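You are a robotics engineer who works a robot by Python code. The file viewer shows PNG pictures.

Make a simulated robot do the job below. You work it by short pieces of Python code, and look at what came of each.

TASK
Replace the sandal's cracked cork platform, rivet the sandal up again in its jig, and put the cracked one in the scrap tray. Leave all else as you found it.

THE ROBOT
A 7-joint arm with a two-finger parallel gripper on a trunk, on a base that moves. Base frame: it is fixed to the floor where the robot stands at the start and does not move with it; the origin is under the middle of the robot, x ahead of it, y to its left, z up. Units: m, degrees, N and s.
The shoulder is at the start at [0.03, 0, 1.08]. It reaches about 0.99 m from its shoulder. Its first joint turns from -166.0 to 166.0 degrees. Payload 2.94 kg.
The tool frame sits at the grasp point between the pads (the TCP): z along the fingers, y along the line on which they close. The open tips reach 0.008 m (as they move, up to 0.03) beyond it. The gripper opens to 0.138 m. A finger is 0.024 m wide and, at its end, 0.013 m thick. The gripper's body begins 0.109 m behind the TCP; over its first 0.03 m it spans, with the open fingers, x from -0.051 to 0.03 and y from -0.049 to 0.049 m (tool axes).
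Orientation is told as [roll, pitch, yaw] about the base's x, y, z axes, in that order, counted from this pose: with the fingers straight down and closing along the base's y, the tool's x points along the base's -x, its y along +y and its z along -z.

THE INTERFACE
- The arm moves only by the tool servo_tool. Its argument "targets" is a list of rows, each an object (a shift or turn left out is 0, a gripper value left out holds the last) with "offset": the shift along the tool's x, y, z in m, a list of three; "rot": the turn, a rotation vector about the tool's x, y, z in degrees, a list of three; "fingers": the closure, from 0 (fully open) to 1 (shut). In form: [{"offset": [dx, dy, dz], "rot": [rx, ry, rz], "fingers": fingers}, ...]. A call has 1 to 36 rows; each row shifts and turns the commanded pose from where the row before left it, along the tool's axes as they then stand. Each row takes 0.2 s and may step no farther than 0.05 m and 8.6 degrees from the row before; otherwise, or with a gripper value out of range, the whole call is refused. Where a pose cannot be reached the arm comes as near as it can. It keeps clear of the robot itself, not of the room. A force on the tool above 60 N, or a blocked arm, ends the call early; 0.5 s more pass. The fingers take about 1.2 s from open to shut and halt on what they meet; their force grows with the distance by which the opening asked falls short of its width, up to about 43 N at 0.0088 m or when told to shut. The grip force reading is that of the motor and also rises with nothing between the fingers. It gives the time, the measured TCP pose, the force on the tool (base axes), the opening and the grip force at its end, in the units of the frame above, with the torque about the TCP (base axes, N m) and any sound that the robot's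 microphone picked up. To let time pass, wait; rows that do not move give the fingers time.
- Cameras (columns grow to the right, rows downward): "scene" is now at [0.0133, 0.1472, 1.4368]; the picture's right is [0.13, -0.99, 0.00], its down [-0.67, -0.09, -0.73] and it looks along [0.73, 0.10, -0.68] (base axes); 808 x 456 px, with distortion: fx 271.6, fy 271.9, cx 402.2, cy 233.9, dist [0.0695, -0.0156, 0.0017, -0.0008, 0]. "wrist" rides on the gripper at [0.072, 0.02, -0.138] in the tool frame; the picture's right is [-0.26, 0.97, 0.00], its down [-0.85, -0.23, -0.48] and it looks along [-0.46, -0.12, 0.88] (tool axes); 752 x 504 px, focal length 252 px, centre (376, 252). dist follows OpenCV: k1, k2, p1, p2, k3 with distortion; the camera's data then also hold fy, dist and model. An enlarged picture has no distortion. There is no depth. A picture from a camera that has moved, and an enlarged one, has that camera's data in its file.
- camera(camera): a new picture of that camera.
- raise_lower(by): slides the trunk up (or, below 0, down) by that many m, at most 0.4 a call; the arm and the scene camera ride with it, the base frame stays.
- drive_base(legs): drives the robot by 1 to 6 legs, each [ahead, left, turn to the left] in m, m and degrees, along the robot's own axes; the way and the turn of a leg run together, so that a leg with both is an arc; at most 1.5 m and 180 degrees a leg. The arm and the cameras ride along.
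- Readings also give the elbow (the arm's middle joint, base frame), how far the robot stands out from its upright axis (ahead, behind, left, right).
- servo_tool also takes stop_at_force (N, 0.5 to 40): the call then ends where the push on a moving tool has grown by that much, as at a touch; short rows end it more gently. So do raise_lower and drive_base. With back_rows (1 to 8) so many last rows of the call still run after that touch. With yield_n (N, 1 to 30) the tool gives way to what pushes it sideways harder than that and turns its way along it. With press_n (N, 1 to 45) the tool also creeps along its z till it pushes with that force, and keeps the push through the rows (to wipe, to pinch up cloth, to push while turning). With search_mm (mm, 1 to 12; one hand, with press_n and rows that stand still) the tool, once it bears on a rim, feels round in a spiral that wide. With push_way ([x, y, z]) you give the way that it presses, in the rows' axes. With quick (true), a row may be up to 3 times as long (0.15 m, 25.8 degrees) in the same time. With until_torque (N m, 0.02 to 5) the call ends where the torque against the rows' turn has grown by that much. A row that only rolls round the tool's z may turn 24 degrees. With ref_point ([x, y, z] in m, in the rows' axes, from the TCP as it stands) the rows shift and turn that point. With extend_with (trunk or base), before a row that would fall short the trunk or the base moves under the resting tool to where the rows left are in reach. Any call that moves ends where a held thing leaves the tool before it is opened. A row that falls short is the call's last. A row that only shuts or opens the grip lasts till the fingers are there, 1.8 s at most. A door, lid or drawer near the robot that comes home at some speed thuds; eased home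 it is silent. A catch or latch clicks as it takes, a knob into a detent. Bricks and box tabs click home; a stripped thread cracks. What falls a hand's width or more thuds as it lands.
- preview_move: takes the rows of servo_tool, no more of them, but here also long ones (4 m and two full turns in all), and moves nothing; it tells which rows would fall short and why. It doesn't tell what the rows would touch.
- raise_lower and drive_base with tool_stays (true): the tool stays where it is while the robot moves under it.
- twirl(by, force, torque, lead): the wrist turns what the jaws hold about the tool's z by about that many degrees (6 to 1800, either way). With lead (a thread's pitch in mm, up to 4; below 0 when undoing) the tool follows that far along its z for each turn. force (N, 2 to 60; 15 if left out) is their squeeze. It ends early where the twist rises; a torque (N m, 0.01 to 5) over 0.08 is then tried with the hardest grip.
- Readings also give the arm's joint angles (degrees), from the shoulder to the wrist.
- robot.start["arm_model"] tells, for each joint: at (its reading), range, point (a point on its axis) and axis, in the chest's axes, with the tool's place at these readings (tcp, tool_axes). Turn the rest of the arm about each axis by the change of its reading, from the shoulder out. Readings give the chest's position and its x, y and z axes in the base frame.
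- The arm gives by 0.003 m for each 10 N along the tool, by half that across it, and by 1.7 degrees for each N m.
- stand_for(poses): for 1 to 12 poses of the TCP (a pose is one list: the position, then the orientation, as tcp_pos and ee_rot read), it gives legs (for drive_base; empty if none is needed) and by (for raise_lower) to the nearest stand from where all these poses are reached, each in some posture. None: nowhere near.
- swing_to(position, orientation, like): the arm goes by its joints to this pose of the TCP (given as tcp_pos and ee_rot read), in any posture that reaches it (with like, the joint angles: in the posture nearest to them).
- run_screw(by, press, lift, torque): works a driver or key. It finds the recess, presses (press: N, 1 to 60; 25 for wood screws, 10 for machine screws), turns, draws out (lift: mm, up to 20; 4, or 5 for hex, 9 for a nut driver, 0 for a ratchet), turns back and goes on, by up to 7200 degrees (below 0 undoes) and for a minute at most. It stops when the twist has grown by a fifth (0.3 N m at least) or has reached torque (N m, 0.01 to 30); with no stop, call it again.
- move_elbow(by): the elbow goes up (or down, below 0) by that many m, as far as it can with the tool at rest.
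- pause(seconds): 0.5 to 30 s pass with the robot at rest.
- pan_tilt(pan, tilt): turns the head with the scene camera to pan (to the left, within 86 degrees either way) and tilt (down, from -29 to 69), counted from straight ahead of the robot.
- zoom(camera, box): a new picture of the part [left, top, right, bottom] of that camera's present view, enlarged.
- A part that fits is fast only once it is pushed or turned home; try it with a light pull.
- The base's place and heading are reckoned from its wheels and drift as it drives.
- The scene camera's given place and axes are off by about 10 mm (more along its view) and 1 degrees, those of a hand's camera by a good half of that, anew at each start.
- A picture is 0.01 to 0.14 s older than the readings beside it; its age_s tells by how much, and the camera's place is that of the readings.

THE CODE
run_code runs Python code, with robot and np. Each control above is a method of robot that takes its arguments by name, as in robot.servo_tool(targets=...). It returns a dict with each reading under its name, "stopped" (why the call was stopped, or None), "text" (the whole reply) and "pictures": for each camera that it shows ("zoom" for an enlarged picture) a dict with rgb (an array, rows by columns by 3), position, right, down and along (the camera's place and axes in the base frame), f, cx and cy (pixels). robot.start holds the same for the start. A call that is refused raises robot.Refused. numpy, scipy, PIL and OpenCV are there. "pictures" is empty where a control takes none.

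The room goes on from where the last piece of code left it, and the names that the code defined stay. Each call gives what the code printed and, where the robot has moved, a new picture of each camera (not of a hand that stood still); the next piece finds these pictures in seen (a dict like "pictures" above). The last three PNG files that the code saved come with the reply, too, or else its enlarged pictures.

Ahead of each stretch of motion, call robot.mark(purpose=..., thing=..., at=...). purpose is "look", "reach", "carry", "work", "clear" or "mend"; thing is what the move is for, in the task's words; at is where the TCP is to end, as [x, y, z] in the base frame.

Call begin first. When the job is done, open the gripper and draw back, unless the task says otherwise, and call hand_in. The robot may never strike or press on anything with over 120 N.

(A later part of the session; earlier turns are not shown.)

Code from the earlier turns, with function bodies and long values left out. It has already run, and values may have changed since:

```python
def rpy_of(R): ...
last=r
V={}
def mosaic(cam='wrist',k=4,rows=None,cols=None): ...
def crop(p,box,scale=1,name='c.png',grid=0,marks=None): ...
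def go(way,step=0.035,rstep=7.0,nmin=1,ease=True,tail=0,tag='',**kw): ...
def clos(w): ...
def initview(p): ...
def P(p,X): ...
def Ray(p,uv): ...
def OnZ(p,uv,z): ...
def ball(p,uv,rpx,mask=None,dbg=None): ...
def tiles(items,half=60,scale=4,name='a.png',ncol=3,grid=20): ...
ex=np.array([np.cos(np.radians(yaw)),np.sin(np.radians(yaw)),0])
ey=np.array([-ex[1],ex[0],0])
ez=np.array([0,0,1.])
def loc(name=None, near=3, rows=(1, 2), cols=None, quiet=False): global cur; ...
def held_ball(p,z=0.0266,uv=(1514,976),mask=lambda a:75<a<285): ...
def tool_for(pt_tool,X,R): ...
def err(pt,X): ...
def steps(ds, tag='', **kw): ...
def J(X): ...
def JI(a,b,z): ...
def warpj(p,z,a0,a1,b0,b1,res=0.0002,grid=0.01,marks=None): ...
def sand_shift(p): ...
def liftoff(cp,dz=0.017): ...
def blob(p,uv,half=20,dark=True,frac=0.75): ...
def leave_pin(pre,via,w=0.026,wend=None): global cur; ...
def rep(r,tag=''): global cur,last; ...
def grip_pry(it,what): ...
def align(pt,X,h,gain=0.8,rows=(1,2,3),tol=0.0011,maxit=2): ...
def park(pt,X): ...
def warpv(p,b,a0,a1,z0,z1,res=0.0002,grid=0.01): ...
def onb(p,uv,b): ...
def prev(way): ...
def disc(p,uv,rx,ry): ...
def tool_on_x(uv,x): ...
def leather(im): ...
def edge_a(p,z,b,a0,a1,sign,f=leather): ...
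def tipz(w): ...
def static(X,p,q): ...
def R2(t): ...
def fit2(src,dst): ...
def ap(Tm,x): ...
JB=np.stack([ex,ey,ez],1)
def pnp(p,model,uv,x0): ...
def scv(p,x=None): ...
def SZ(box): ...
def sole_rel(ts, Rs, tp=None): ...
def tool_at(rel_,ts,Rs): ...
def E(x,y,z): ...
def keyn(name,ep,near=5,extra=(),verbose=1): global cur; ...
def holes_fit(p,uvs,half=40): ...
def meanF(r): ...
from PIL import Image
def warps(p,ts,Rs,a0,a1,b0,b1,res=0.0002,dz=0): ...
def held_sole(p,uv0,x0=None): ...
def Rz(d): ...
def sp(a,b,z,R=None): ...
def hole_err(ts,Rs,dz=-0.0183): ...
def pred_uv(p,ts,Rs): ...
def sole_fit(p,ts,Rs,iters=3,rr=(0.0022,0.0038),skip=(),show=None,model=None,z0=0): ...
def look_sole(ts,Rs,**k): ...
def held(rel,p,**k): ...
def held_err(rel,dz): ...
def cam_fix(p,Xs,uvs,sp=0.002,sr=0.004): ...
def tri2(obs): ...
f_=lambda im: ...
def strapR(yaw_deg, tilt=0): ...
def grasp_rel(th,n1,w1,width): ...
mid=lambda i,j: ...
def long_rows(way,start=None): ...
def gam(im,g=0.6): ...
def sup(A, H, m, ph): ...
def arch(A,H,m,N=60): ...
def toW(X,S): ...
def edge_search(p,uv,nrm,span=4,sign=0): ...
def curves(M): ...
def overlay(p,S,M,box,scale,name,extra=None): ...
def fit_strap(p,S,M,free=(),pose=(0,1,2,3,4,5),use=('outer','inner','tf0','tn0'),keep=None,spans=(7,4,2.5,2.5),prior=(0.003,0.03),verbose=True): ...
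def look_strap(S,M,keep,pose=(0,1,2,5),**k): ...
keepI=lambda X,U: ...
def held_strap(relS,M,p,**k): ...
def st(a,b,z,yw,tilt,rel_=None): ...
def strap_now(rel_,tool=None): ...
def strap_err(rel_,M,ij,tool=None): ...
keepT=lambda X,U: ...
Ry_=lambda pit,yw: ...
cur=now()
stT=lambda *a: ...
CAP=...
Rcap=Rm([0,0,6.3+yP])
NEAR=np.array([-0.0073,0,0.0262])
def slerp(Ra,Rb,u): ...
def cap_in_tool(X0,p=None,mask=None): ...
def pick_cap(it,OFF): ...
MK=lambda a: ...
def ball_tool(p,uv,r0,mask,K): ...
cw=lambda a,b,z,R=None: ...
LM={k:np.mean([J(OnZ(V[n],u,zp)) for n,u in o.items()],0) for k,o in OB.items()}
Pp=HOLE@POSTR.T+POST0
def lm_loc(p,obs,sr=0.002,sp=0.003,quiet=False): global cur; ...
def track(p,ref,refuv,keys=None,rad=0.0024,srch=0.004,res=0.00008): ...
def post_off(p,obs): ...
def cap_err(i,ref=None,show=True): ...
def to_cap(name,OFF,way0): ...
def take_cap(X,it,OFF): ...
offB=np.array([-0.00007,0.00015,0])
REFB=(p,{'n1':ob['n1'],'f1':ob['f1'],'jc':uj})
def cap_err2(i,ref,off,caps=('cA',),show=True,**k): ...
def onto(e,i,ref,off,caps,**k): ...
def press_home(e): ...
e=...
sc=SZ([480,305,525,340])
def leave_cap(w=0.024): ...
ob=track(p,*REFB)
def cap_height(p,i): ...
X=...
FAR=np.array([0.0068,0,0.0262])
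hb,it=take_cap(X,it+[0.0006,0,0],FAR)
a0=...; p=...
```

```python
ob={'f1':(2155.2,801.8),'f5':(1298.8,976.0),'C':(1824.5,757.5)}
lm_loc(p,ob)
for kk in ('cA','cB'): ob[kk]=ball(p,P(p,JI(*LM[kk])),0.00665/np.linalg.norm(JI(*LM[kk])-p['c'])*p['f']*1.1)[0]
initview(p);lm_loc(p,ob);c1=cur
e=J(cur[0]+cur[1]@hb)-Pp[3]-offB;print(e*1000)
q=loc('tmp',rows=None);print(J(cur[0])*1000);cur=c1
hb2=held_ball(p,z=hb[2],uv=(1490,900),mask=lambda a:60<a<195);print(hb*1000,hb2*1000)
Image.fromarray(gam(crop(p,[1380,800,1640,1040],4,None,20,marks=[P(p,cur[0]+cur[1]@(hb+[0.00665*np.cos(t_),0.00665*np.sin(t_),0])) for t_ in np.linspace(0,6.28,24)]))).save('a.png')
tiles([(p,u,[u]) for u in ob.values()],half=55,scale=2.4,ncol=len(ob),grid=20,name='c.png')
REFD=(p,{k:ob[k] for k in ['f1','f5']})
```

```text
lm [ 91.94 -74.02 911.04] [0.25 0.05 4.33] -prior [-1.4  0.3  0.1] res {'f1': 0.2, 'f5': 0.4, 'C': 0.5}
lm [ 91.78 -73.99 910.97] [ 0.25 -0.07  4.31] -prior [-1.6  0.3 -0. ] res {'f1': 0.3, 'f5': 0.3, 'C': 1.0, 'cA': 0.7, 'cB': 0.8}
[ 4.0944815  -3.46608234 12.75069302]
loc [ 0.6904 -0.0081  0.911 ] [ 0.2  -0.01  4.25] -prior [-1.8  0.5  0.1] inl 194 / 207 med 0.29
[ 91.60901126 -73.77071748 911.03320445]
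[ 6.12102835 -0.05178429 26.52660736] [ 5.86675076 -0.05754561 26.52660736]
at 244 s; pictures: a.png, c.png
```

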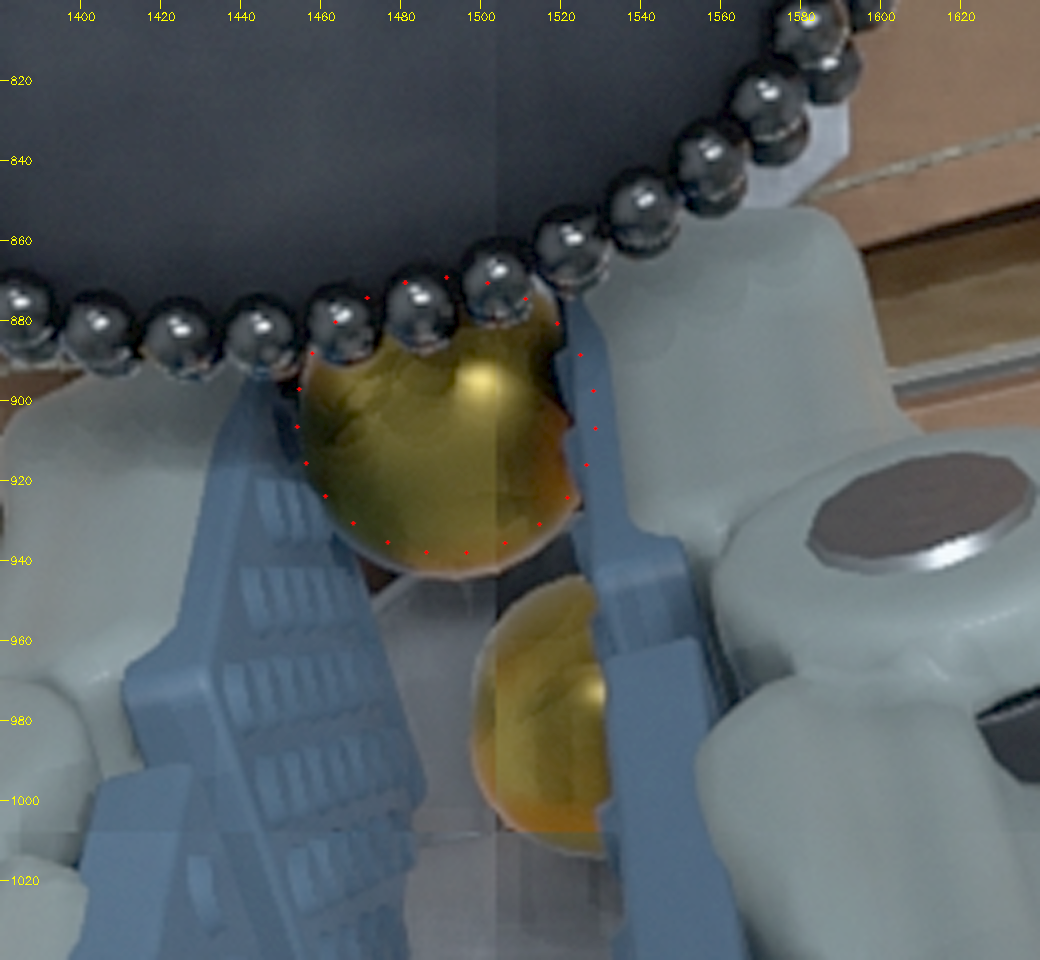

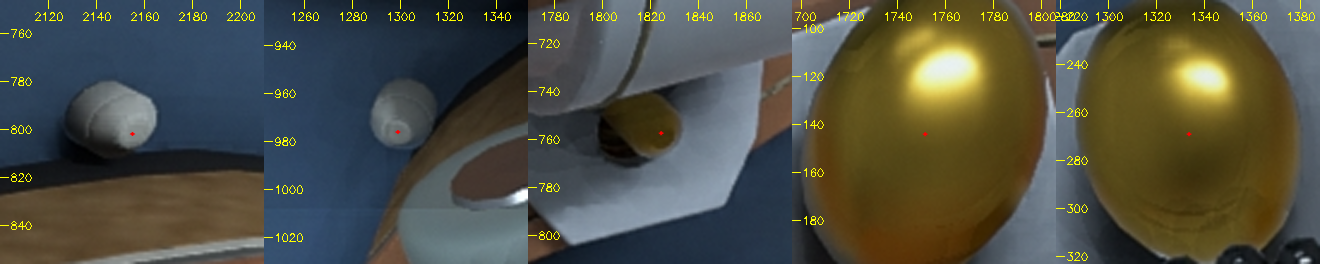

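```python
hb=np.array([0.00605,-0.00005,0.0265])
d=JB@np.array([-e[0]*0.85,-e[1]*0.8,0.007-e[2]])
r=steps([d*0.45,d*0.35,d*0.2],tag='align',stop_at_force=3.5)
p,e,ob=cap_err2(3,REFD,offB,caps=('cA','cB'),srch=0.005)
sc=SZ([470,255,530,300]); Image.fromarray(sc['rgb']).save('b.png')
```

```text
align t 245.3 pos [ 0.6878 -0.005   0.9045] rpy [ 0.11 -0.03  4.37] F [-0.4, -0.1, -0.7] M [-0.01, -0.04, -0.03] w 0.013 g 36.2 q [2.4, 21.0, 1.6, 114.9, -0.5, 44.1, 1.3] stop  ['stops so far: 1, the hardest at 68 N']
lm [ 88.04 -71.17 903.91] [ 0.2  -0.25  4.33] -prior [-1.2 -0.6 -0.6] res {'f1': 0.2, 'f5': 0.3, 'cA': 0.6, 'cB': 0.7}
cap centre - post tip [ 0.51 -0.67  5.7 ]
at 245 s; pictures: scene, wrist, c.png, b.png
```

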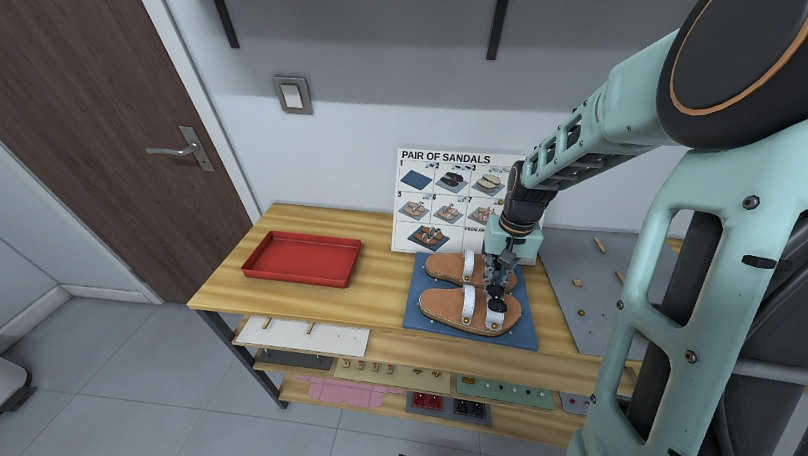

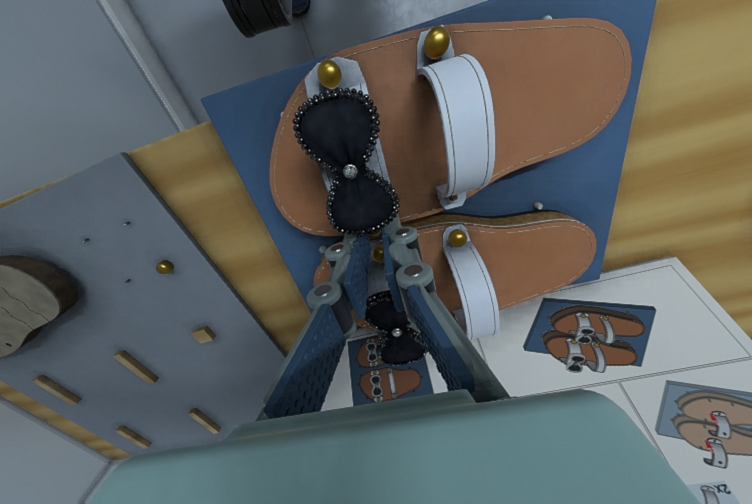

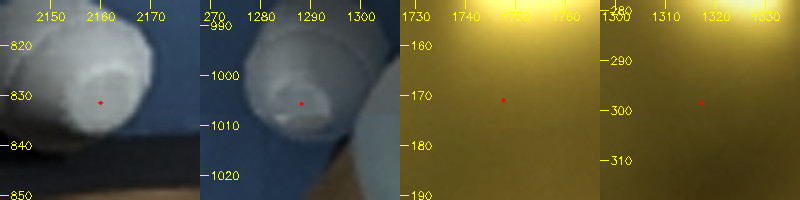

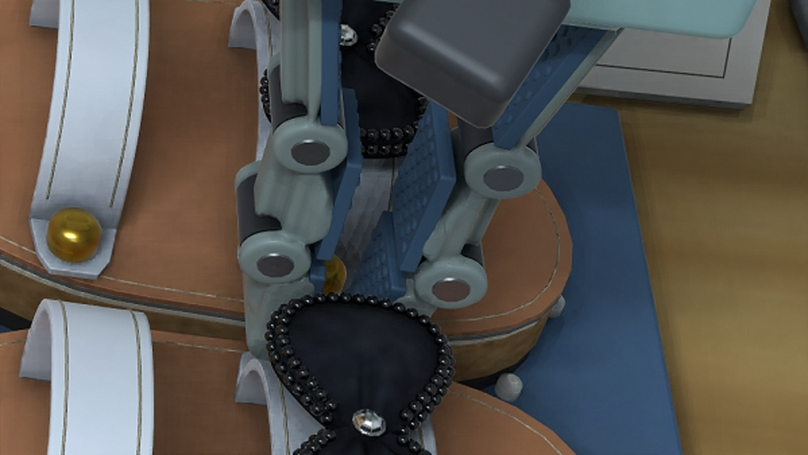

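```python
p,e,ob=onto(e,3,REFD,offB,('cA','cB'),srch=0.005)
if np.hypot(*e[:2])<0.0008 and e[2]<0.0032:
    snapped=press_home(e);print('snapped',snapped)
    p,e,ob=cap_err2(3,REFD,offB,caps=('cA','cB'),srch=0.005)
sc=SZ([470,255,530,300]); Image.fromarray(sc['rgb']).save('b.png')
```

```text
on t 247.3 pos [ 0.6866 -0.0046  0.8999] rpy [ 0.14 -0.06  4.36] F [-0.2, -1.9, -0.9] M [-0.05, 0.01, 0.01] w 0.013 g 36.2 q [2.2, 21.4, 1.6, 115.1, -0.6, 43.5, 1.6] stop stopped in row 6: the force on the tool changed by as much a ['stops so far: 1, the hardest at 68 N']
lm [ 87.74 -70.13 899.17] [ 0.19 -0.26  4.33] -prior [-0.8 -0.2 -0.9] res {'f1': 0.4, 'f5': 0.4, 'cA': 0.7, 'cB': 0.8}
cap centre - post tip [0.21 0.36 0.96]
press t 248.6 pos [ 0.6859 -0.0045  0.8955] rpy [ 0.06 -0.04  4.32] F [-2.0, -3.4, 17.1] M [-0.13, 0.16, 0.03] w 0.013 g 36.8 q [2.0, 22.0, 1.5, 115.1, -0.8, 43.1, 1.8] stop  ['mean force: [-2.0, -2.82, 16.78]', 'heard: snap', 'stops so far: 1, the hardest at 68 N']
snapped True
lm [ 86.56 -70.18 896.23] [ 0.13 -1.05  4.57] -prior [-2.1 -0.4  0.6] res {'f1': 5.0, 'f5': 0.8, 'cA': 8.8, 'cB': 7.2}
cap centre - post tip [-0.6   0.26 -2.07]
at 249 s; pictures: scene, wrist, c.png, b.png
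```

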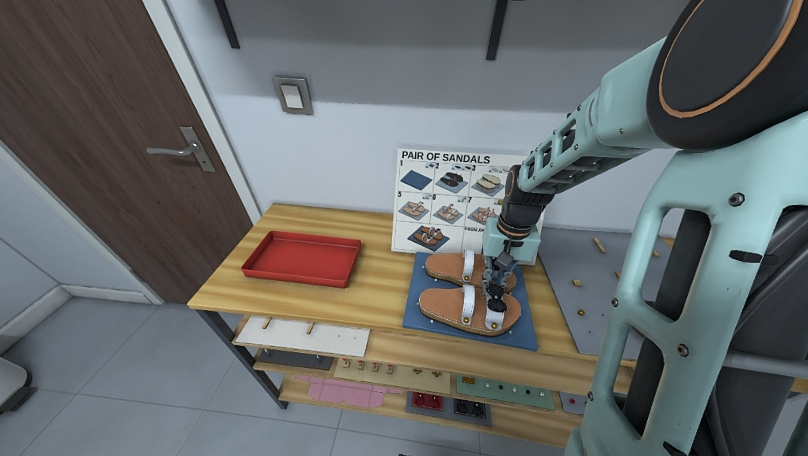

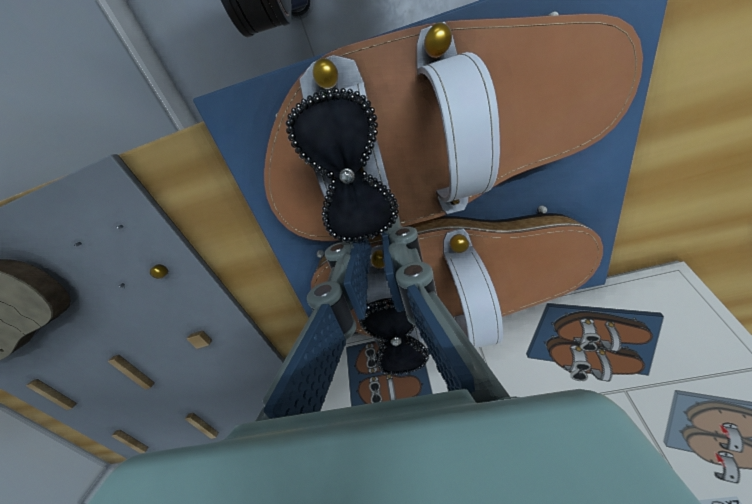

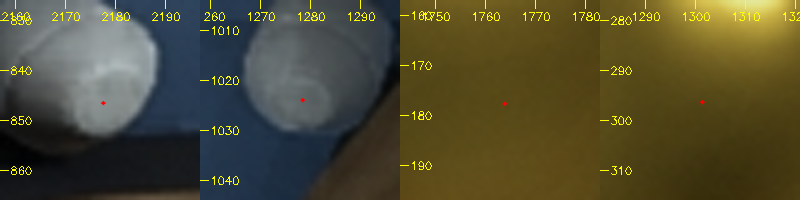

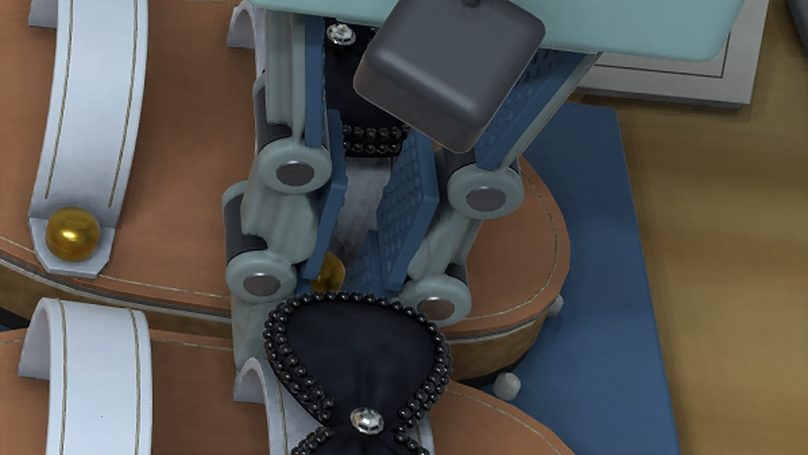

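```python
V['pressD']=p
r=leave_cap(0.021)
p=loc('capD',rows=None)
def ball2(p,X):
    u=P(p,JI(*X));r0=0.00665/np.linalg.norm(JI(*X)-p['c'])*p['f']*1.1
    for k in range(3): u,an_,e_=ball(p,u,r0)
    return u
for q,nm in ((V['D1'],'before'),(p,'after')):
    print(nm,{kk:np.round((J(OnZ(q,ball2(q,LM[kk]),LM[kk][2]))-LM[kk])[:2]*1000,2).tolist() for kk in ('cA','cB')})
crop(p,[900,0,2700,1400],0.7,'a.png',100,marks=[P(p,JI(*x)) for x in LM.values()])
sc=SZ([400,240,560,345]); Image.fromarray(sc['rgb']).save('b.png')
```

```text
release t 249.5 pos [ 0.686  -0.0048  0.8966] rpy [0.04 0.09 4.36] F [0.6, 2.1, 1.8] M [0.04, 0.03, -0.03] w 0.0208 g 0.0 q [2.1, 21.7, 1.6, 115.3, -0.6, 43.1, 1.7] stop  ['stops so far: 1, the hardest at 68 N']
loc [ 0.6857 -0.0043  0.8968] [0.14 0.1  4.32] -prior [-1.3  0.5  0.1] inl 161 / 183 med 0.37
before {'cA': [0.04, 0.1], 'cB': [0.08, -0.13]}
after {'cA': [-0.15, 0.38], 'cB': [-0.11, -0.08]}
at 250 s; pictures: scene, wrist, a.png, b.png
```

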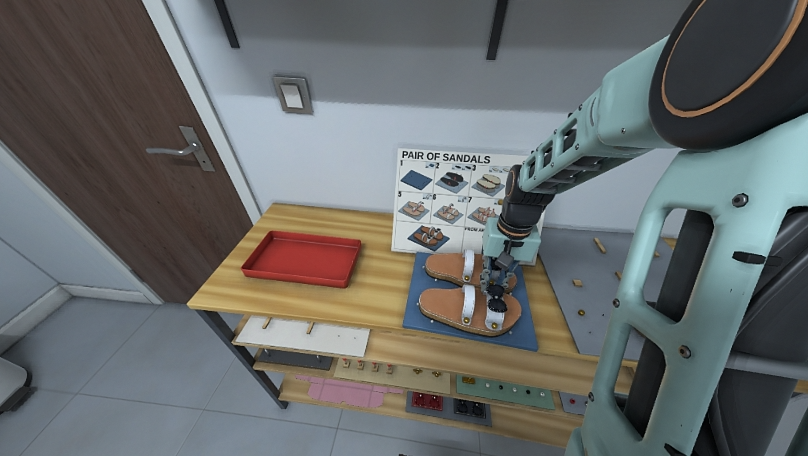

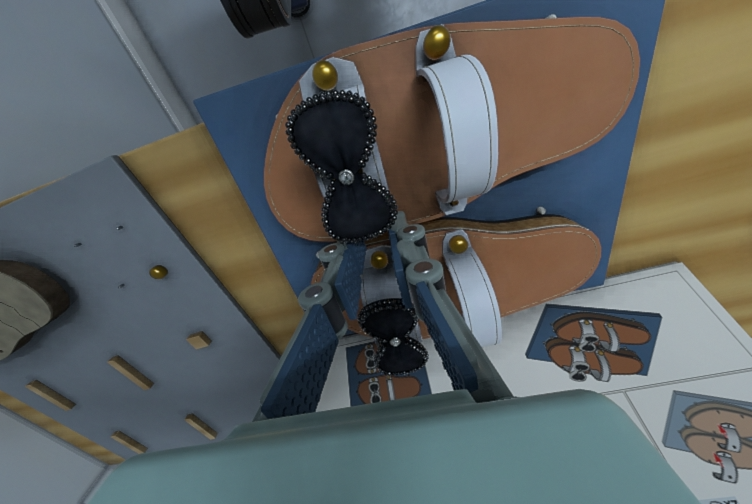

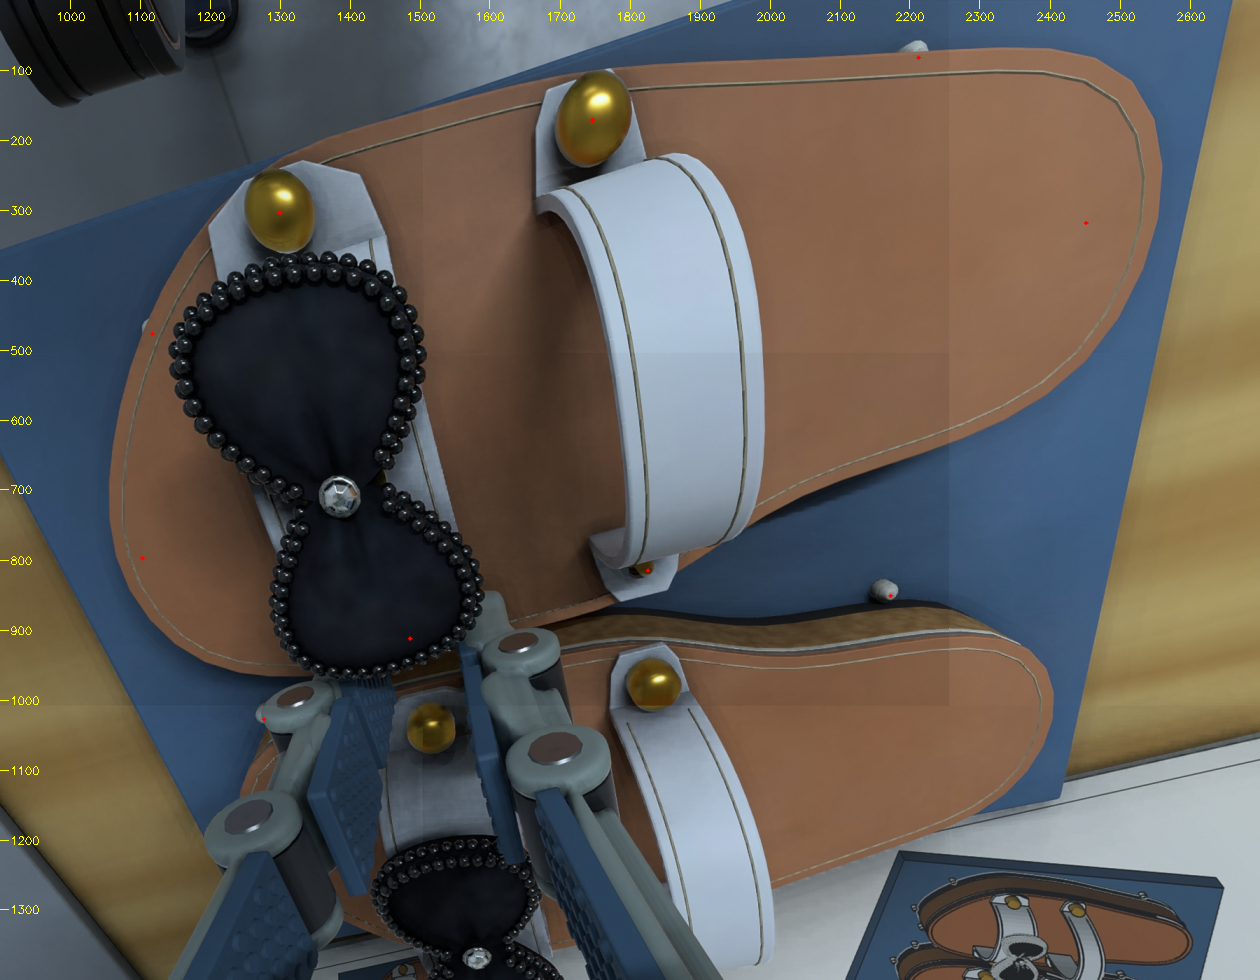

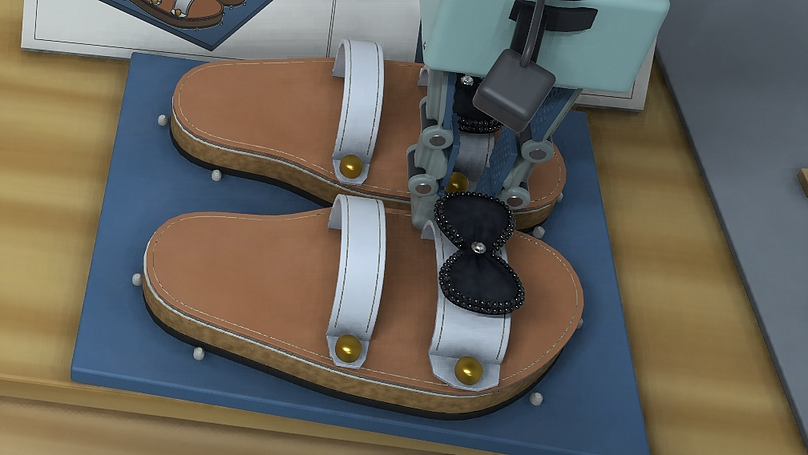

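```python
print(cur, clos)
print(CAP, NEAR, FAR, hb, offB, Pp)
print(rpy_of(Rcap))
```

```text
(array([ 0.68567077, -0.00428463,  0.89679482]), array([[-0.99715584, -0.07534311, -0.00191083],
       [-0.07534748,  0.99715462,  0.00232744],
       [ 0.00173003,  0.0024648 , -0.99999547]])) <function clos at 0x7f5c4a3962a0>
{'P1': array([ 0.0331, -0.2925]), 'P2': array([ 0.0356, -0.3424]), 'P3': array([ 0.0824, -0.2896]), 'P4': array([ 0.0856, -0.3396])} [-0.0073  0.      0.0262] [0.0068 0.     0.0262] [ 6.05e-03 -5.00e-05  2.65e-02] [-7.0e-05  1.5e-04  0.0e+00] [[-0.00627548 -0.00743379  0.87168914]
 [-0.01027658 -0.06733363  0.87168914]
 [ 0.08167551 -0.01037037  0.87168914]
 [ 0.08167218 -0.07040369  0.87168914]]
[0.         0.         4.38002009]
at 250 s; pictures: none, as the robot has not moved
```

```python
from PIL import Image
w=robot.camera(camera='wrist')['pictures']['wrist'];s=robot.camera(camera='scene')['pictures']['scene']
Image.fromarray(w['rgb']).resize((1504,1008),Image.LANCZOS).save('a.png')
Image.fromarray(s['rgb']).resize((1616,912),Image.LANCZOS).save('b.png')
print(LM); print(REFD[1])
print(last['text'])
```

```text
{'n1': array([1.91338793e-05, 6.70046642e-02, 8.40535693e-01]), 'n3': array([-0.00133951, -0.11062622,  0.84053569]), 'f1': array([0.12309415, 0.06286543, 0.84053569]), 'n4': array([ 0.04855339, -0.13997077,  0.84053569]), 'f5': array([ 0.10752711, -0.12825396,  0.84053569]), 'n6': array([0.04171978, 0.10457192, 0.84053569]), 'A': array([-0.00627548, -0.00743379,  0.87168914]), 'B': array([-0.01027658, -0.06733363,  0.87168914]), 'C': array([ 0.08167551, -0.01037037,  0.87168914]), 'D': array([ 0.08167218, -0.07040369,  0.87168914]), 'cA': array([-0.00627548, -0.00730379,  0.87053   ]), 'jc': array([-0.02960687, -0.16310698,  0.835     ]),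 'cB': array([-0.01027658, -0.0673439 ,  0.87037034])}
{'f1': (2155.2, 801.8), 'f5': (1298.8, 976.0)}
time_s: 249.5
tcp_pos: [0.688, -0.0049, 0.8968]
ee_rot: [0.1, 0.2, 4.4]
wrist_force: [0.6, 2.1, 1.8]
moment: [0.04, 0.03, -0.03]
grip_width: 0.0208
grasp_force: 0.0
joint angles: [2.1, 21.7, 1.6, 115.3, -0.6, 43.1, 1.7]
elbow: [0.4265, -0.0319, 1.4027]
joints allow a turn about the tool's z of: [220.0, -230.0]
trunk travel left (down, up): [-0.299, 0.154]
robot x, y, heading: [0.2266, -0.0475, 6.5]
stands out: [0.51, 0.283, 0.283, 0.283]
chest position: [0.2312, -0.0491, 1.0789]
chest axes: [[0.9941, 0.1084, 0.0002], [-0.1084, 0.9941, -0.0001], [-0.0002, 0.0001, 1.0]]
head pan, tilt: [7.5, 42.7]
stops so far: 1, the hardest at 68 N
at 250 s; pictures: a.png, b.png
```

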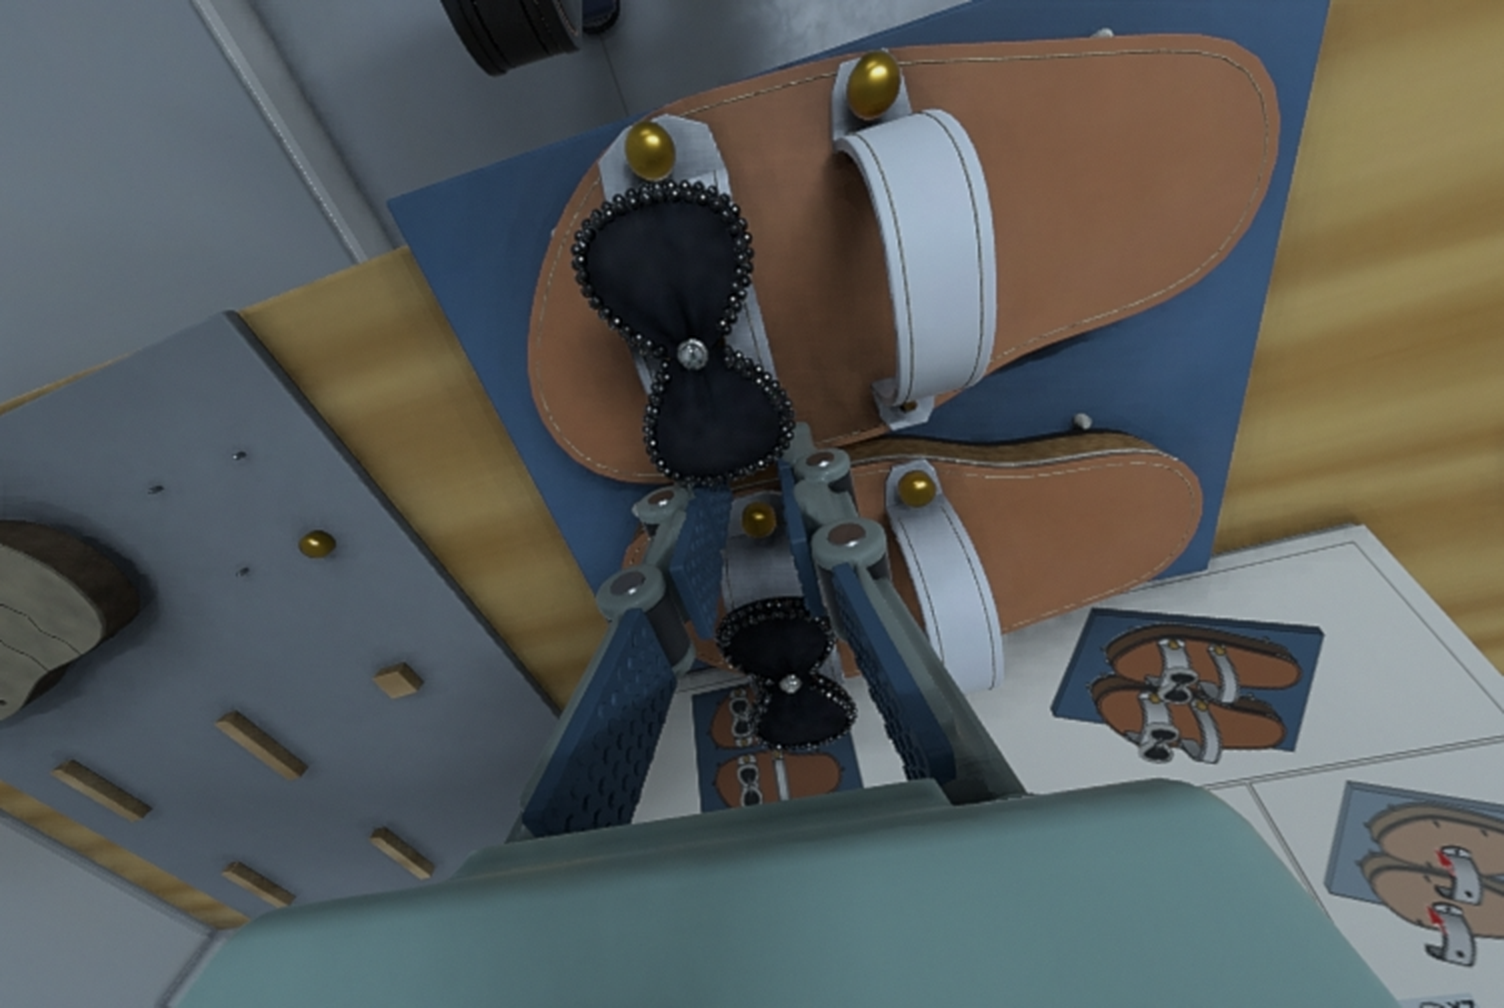

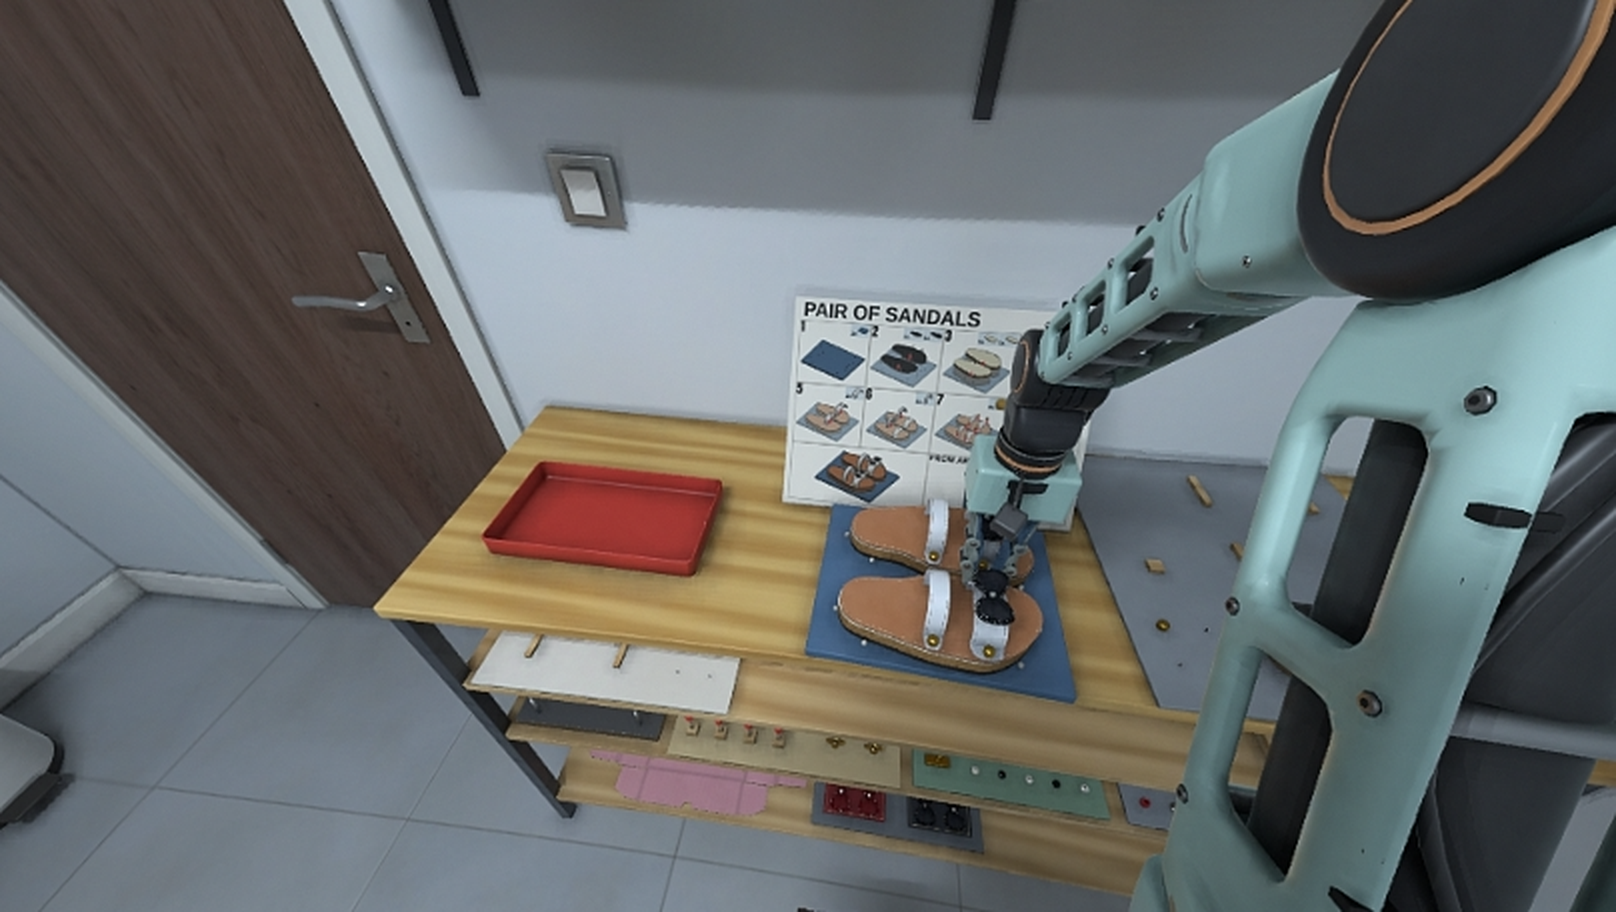

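```python
print(np.round(J(cur[0])*1000,1),tipz(0.021),tipz(0.024))
j=J(cur[0])
robot.mark(purpose='clear',thing='riveted cap',at=JI(j[0]+0.005,j[1],0.955).tolist())
r=go([(JI(j[0]+0.0015,j[1],0.903),Rcap,None),(JI(j[0]+0.004,j[1],0.915),Rcap,None),(JI(j[0]+0.005,j[1],0.955),Rcap,None)],step=0.02,tag='up')
p=loc('tmp',rows=None)
crop(p,[1100,650,1900,1200],2,'a.png',50)
```

```text
[ 87.3 -69.4 896.8] 0.029547509604617224 0.02975914100417277
up t 250.7 pos [ 0.691  -0.003   0.9534] rpy [-0.03 -0.01  4.44] F [-0.9, -0.1, -0.1] M [0.0, -0.05, -0.01] w 0.0208 g 0.0 q [2.0, 16.7, 1.7, 111.2, -0.5, 52.0, 1.7] stop  ['stops so far: 1, the hardest at 68 N']
loc [ 0.6906 -0.0026  0.9539] [ 0.05 -0.07  4.26] -prior [-1.4 -0.  -0.1] inl 170 / 183 med 0.35
at 251 s; pictures: scene, wrist, a.png
```

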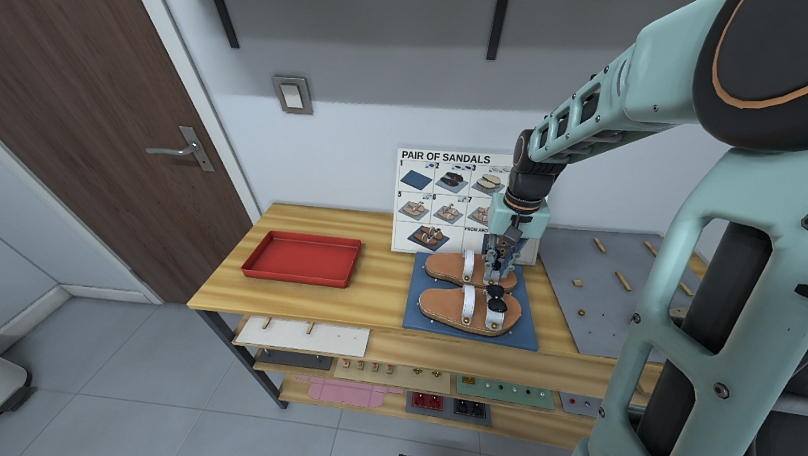

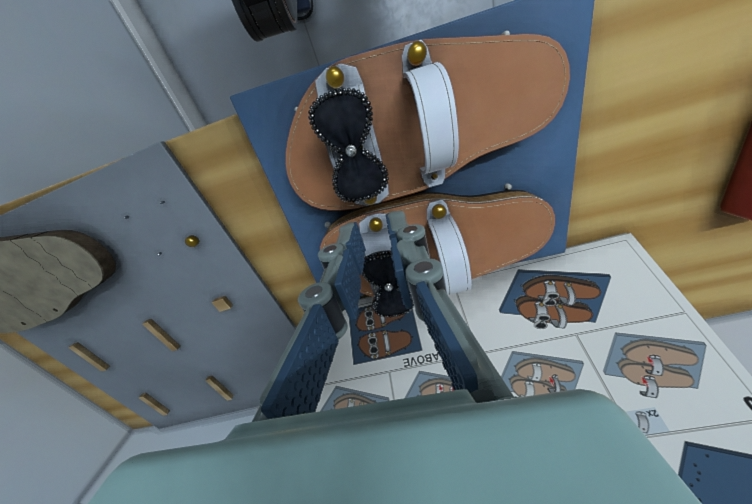

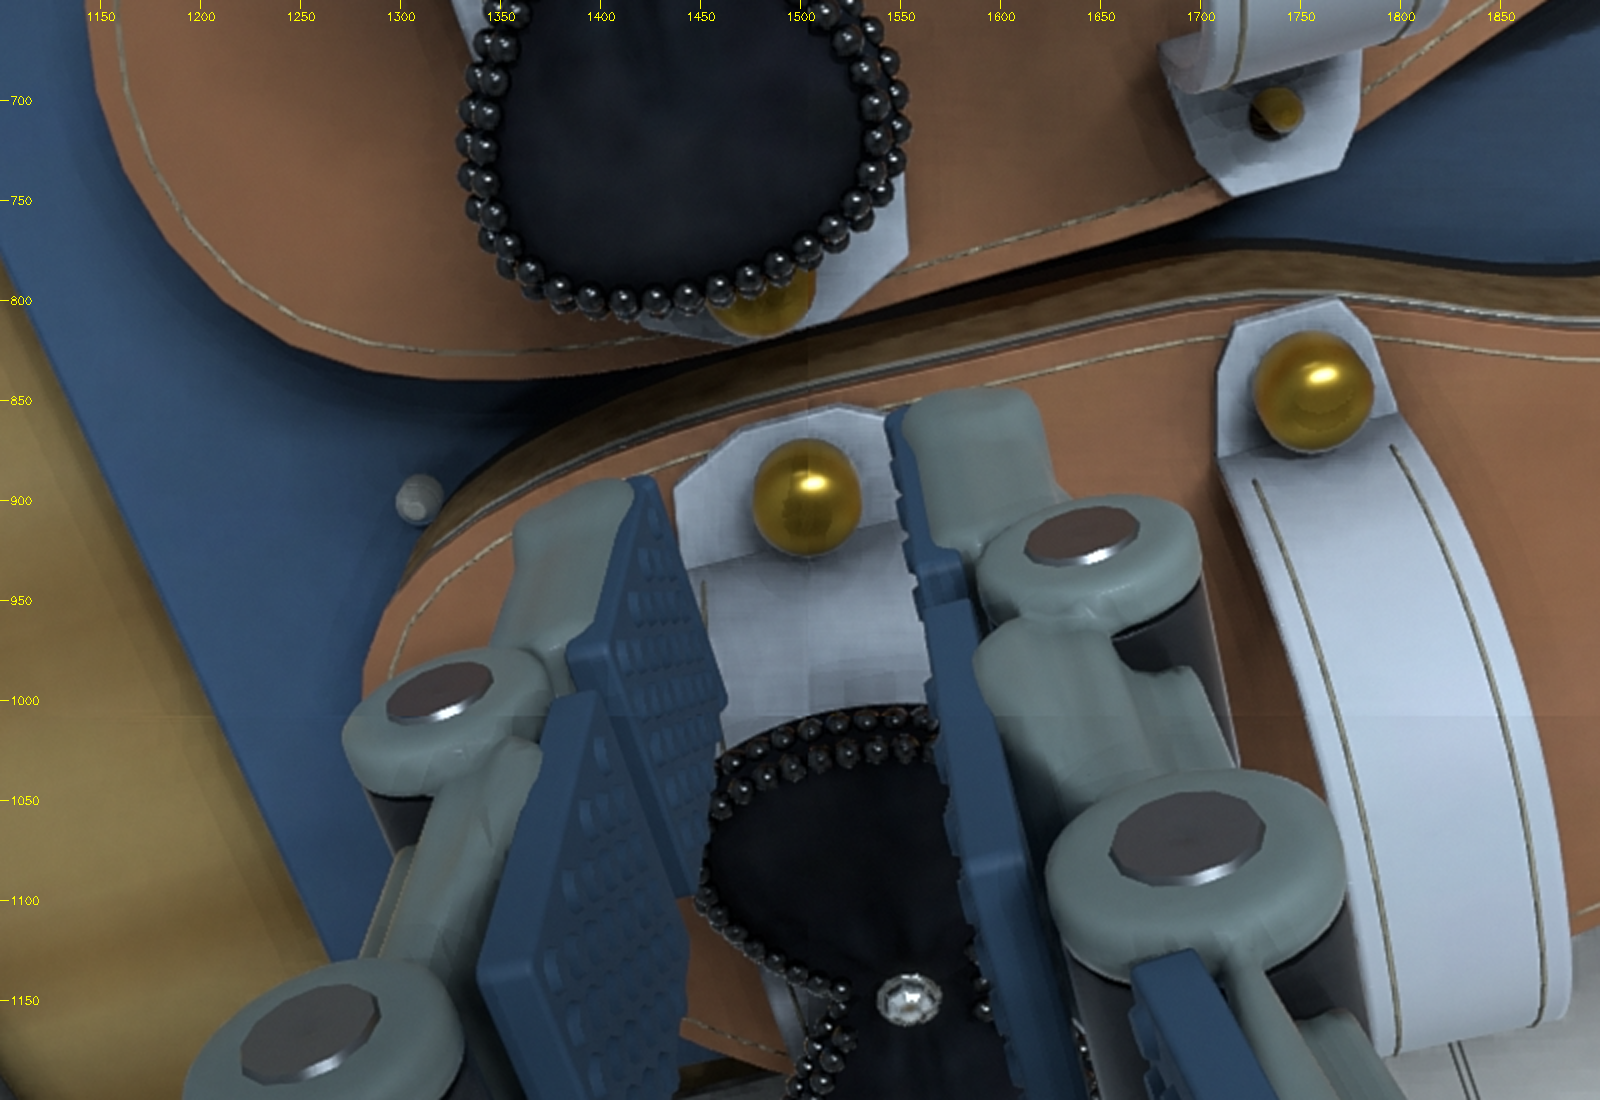

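```python
V['W36']=p
tiles([(p,P(p,JI(*LM[k])),[P(p,JI(*LM[k]))]) for k in ('C','f1','f5','cA','cB','D')],half=30,scale=6,ncol=3,grid=10,name='c.png')
for k in ('cA','cB'):
    c=ball(p,P(p,JI(*LM[k])),0.00665/np.linalg.norm(JI(*LM[k])-p['c'])*p['f'])[0];print(k,np.round(J(OnZ(p,c,LM[k][2]))*1000,2),np.round(LM[k]*1000,2))
print({k:np.round(P(p,JI(*LM[k])),1) for k in ('C','f1','f5')})
```

```text
cA [ -6.32  -6.91 870.53] [ -6.28  -7.3  870.53]
cB [-10.38 -67.09 870.37] [-10.28 -67.34 870.37]
{'C': array([1743.7,  709. ]), 'f1': array([2037.5,  752.6]), 'f5': array([1307.6,  906.2])}
at 251 s; pictures: c.png
```

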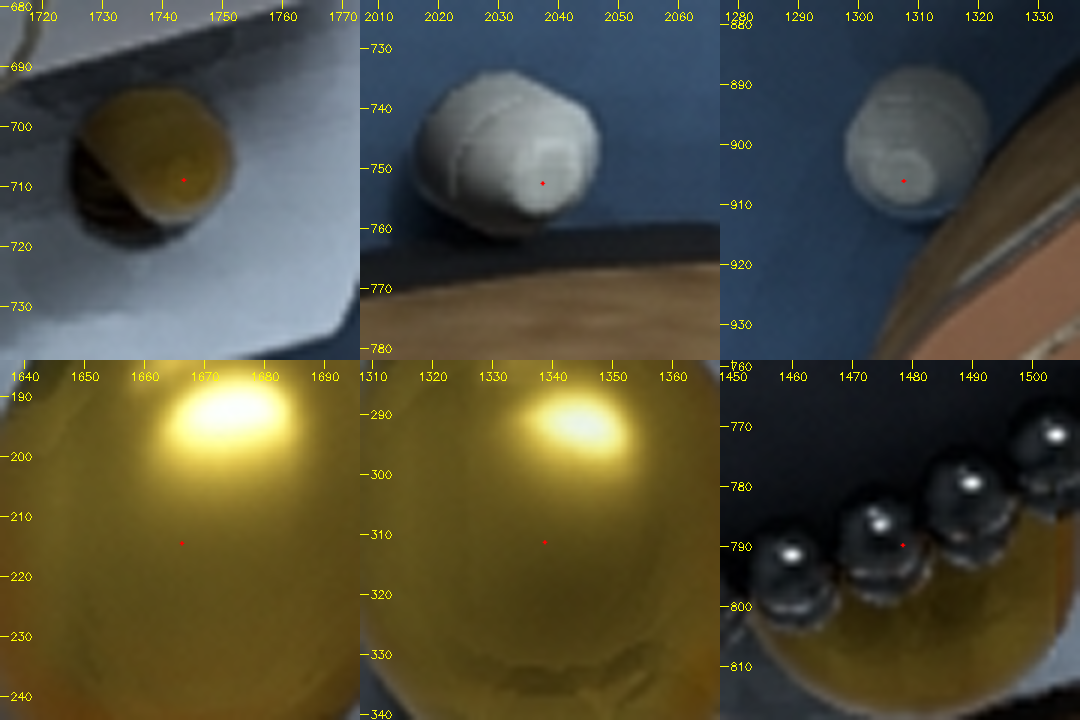

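```python
p,X,it=to_cap('P3',FAR,[(JI(0.091,-0.125,0.955),Rcap,clos(0.024)),(JI(0.089,-0.20,0.94),Rcap,None)])
```

```text
to cap t 253.0 pos [ 0.7129 -0.225   0.8717] rpy [0.12 0.02 4.31] F [-0.2, 0.2, -0.7] M [0.01, 0.0, 0.01] w 0.0241 g 0.1 q [24.7, 31.5, -4.0, 103.8, 3.1, 44.9, -28.4] stop  ['stops so far: 1, the hardest at 68 N']
loc [ 0.7125 -0.2244  0.8723] [0.14 0.01 4.27] -prior [-1.   0.4  0.7] inl 312 / 326 med 0.14
[  81.8 -288.6  831.2] 0.03425 0.46 [ 8.15  2.17 41.08]
at 253 s; pictures: scene, wrist, a.png
```

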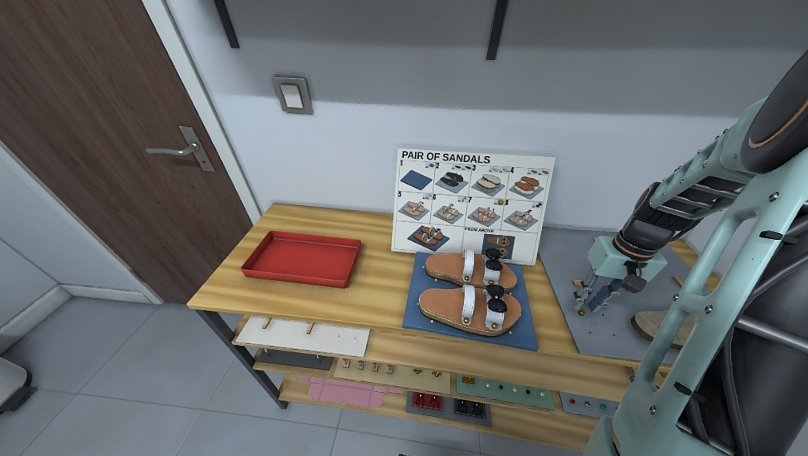

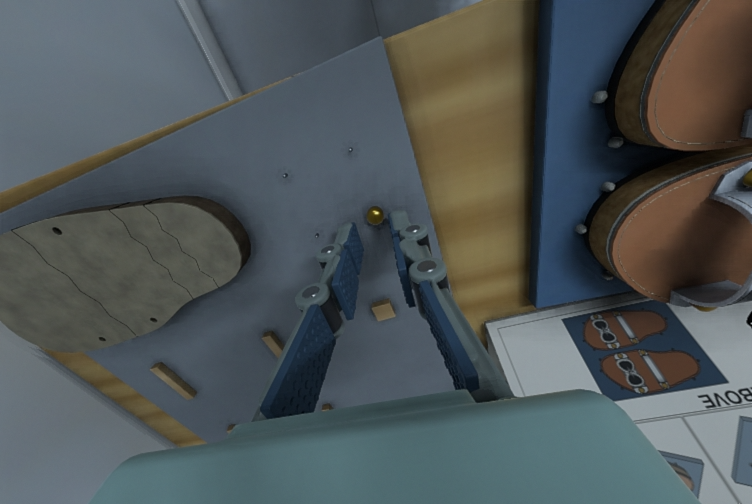

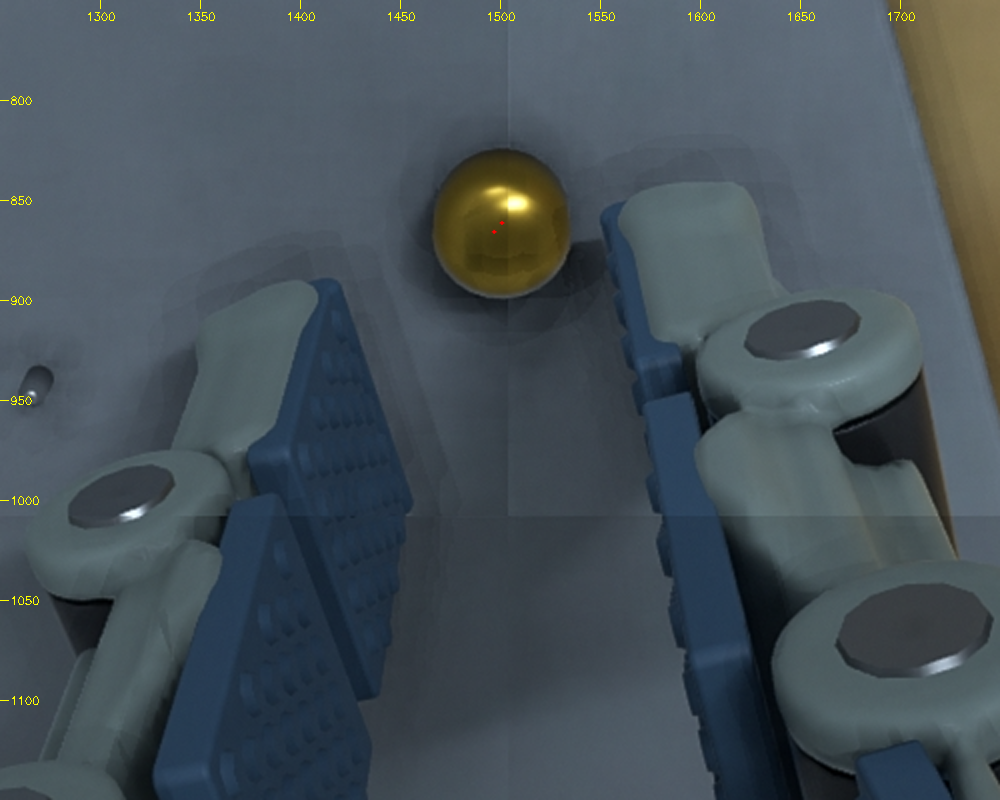

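```python
hb_,it2=take_cap(X,it+[0.0002,0,0],FAR)
print(hb_,it2)
p=V['tmp'];crop(p,[1250,750,1750,1150],2,'a.png',50)
```

```text
down t 254.3 pos [ 0.7103 -0.2233  0.8571] rpy [ 0.01 -0.08  4.35] F [-0.1, -0.9, 2.4] M [-0.06, 0.05, 0.03] w 0.0229 g 0.2 q [24.7, 32.7, -3.9, 104.8, 3.2, 42.6, -28.5] stop  ['stops so far: 1, the hardest at 68 N']
loc [ 0.7107 -0.2232  0.8574] [ 0.08 -0.07  4.26] -prior [-0.7 -0.4  0.1] inl 285 / 291 med 0.17
before grip [ 6.49  0.99 26.22]
grip t 255.5 pos [ 0.7106 -0.2209  0.8573] rpy [ 0.05 -0.07  4.31] F [0.8, 0.1, 0.7] M [-0.01, 0.03, -0.02] w 0.0129 g 37.2 q [24.5, 32.7, -3.9, 105.1, 3.2, 42.4, -28.3] stop  ['stops so far: 1, the hardest at 68 N']
loc [ 0.71   -0.2219  0.8565] [-0.04 -0.09  4.25] -prior [-1.5 -0.4 -0.2] inl 255 / 267 med 0.15
held [ 4.3  -0.06 25.34] by map [ 5.91 -0.37 25.34]
[ 4.29570231e-03 -6.16581273e-05  2.53380755e-02] [0.00649209 0.00098582 0.02621986]
at 256 s; pictures: scene, wrist, a.png
```

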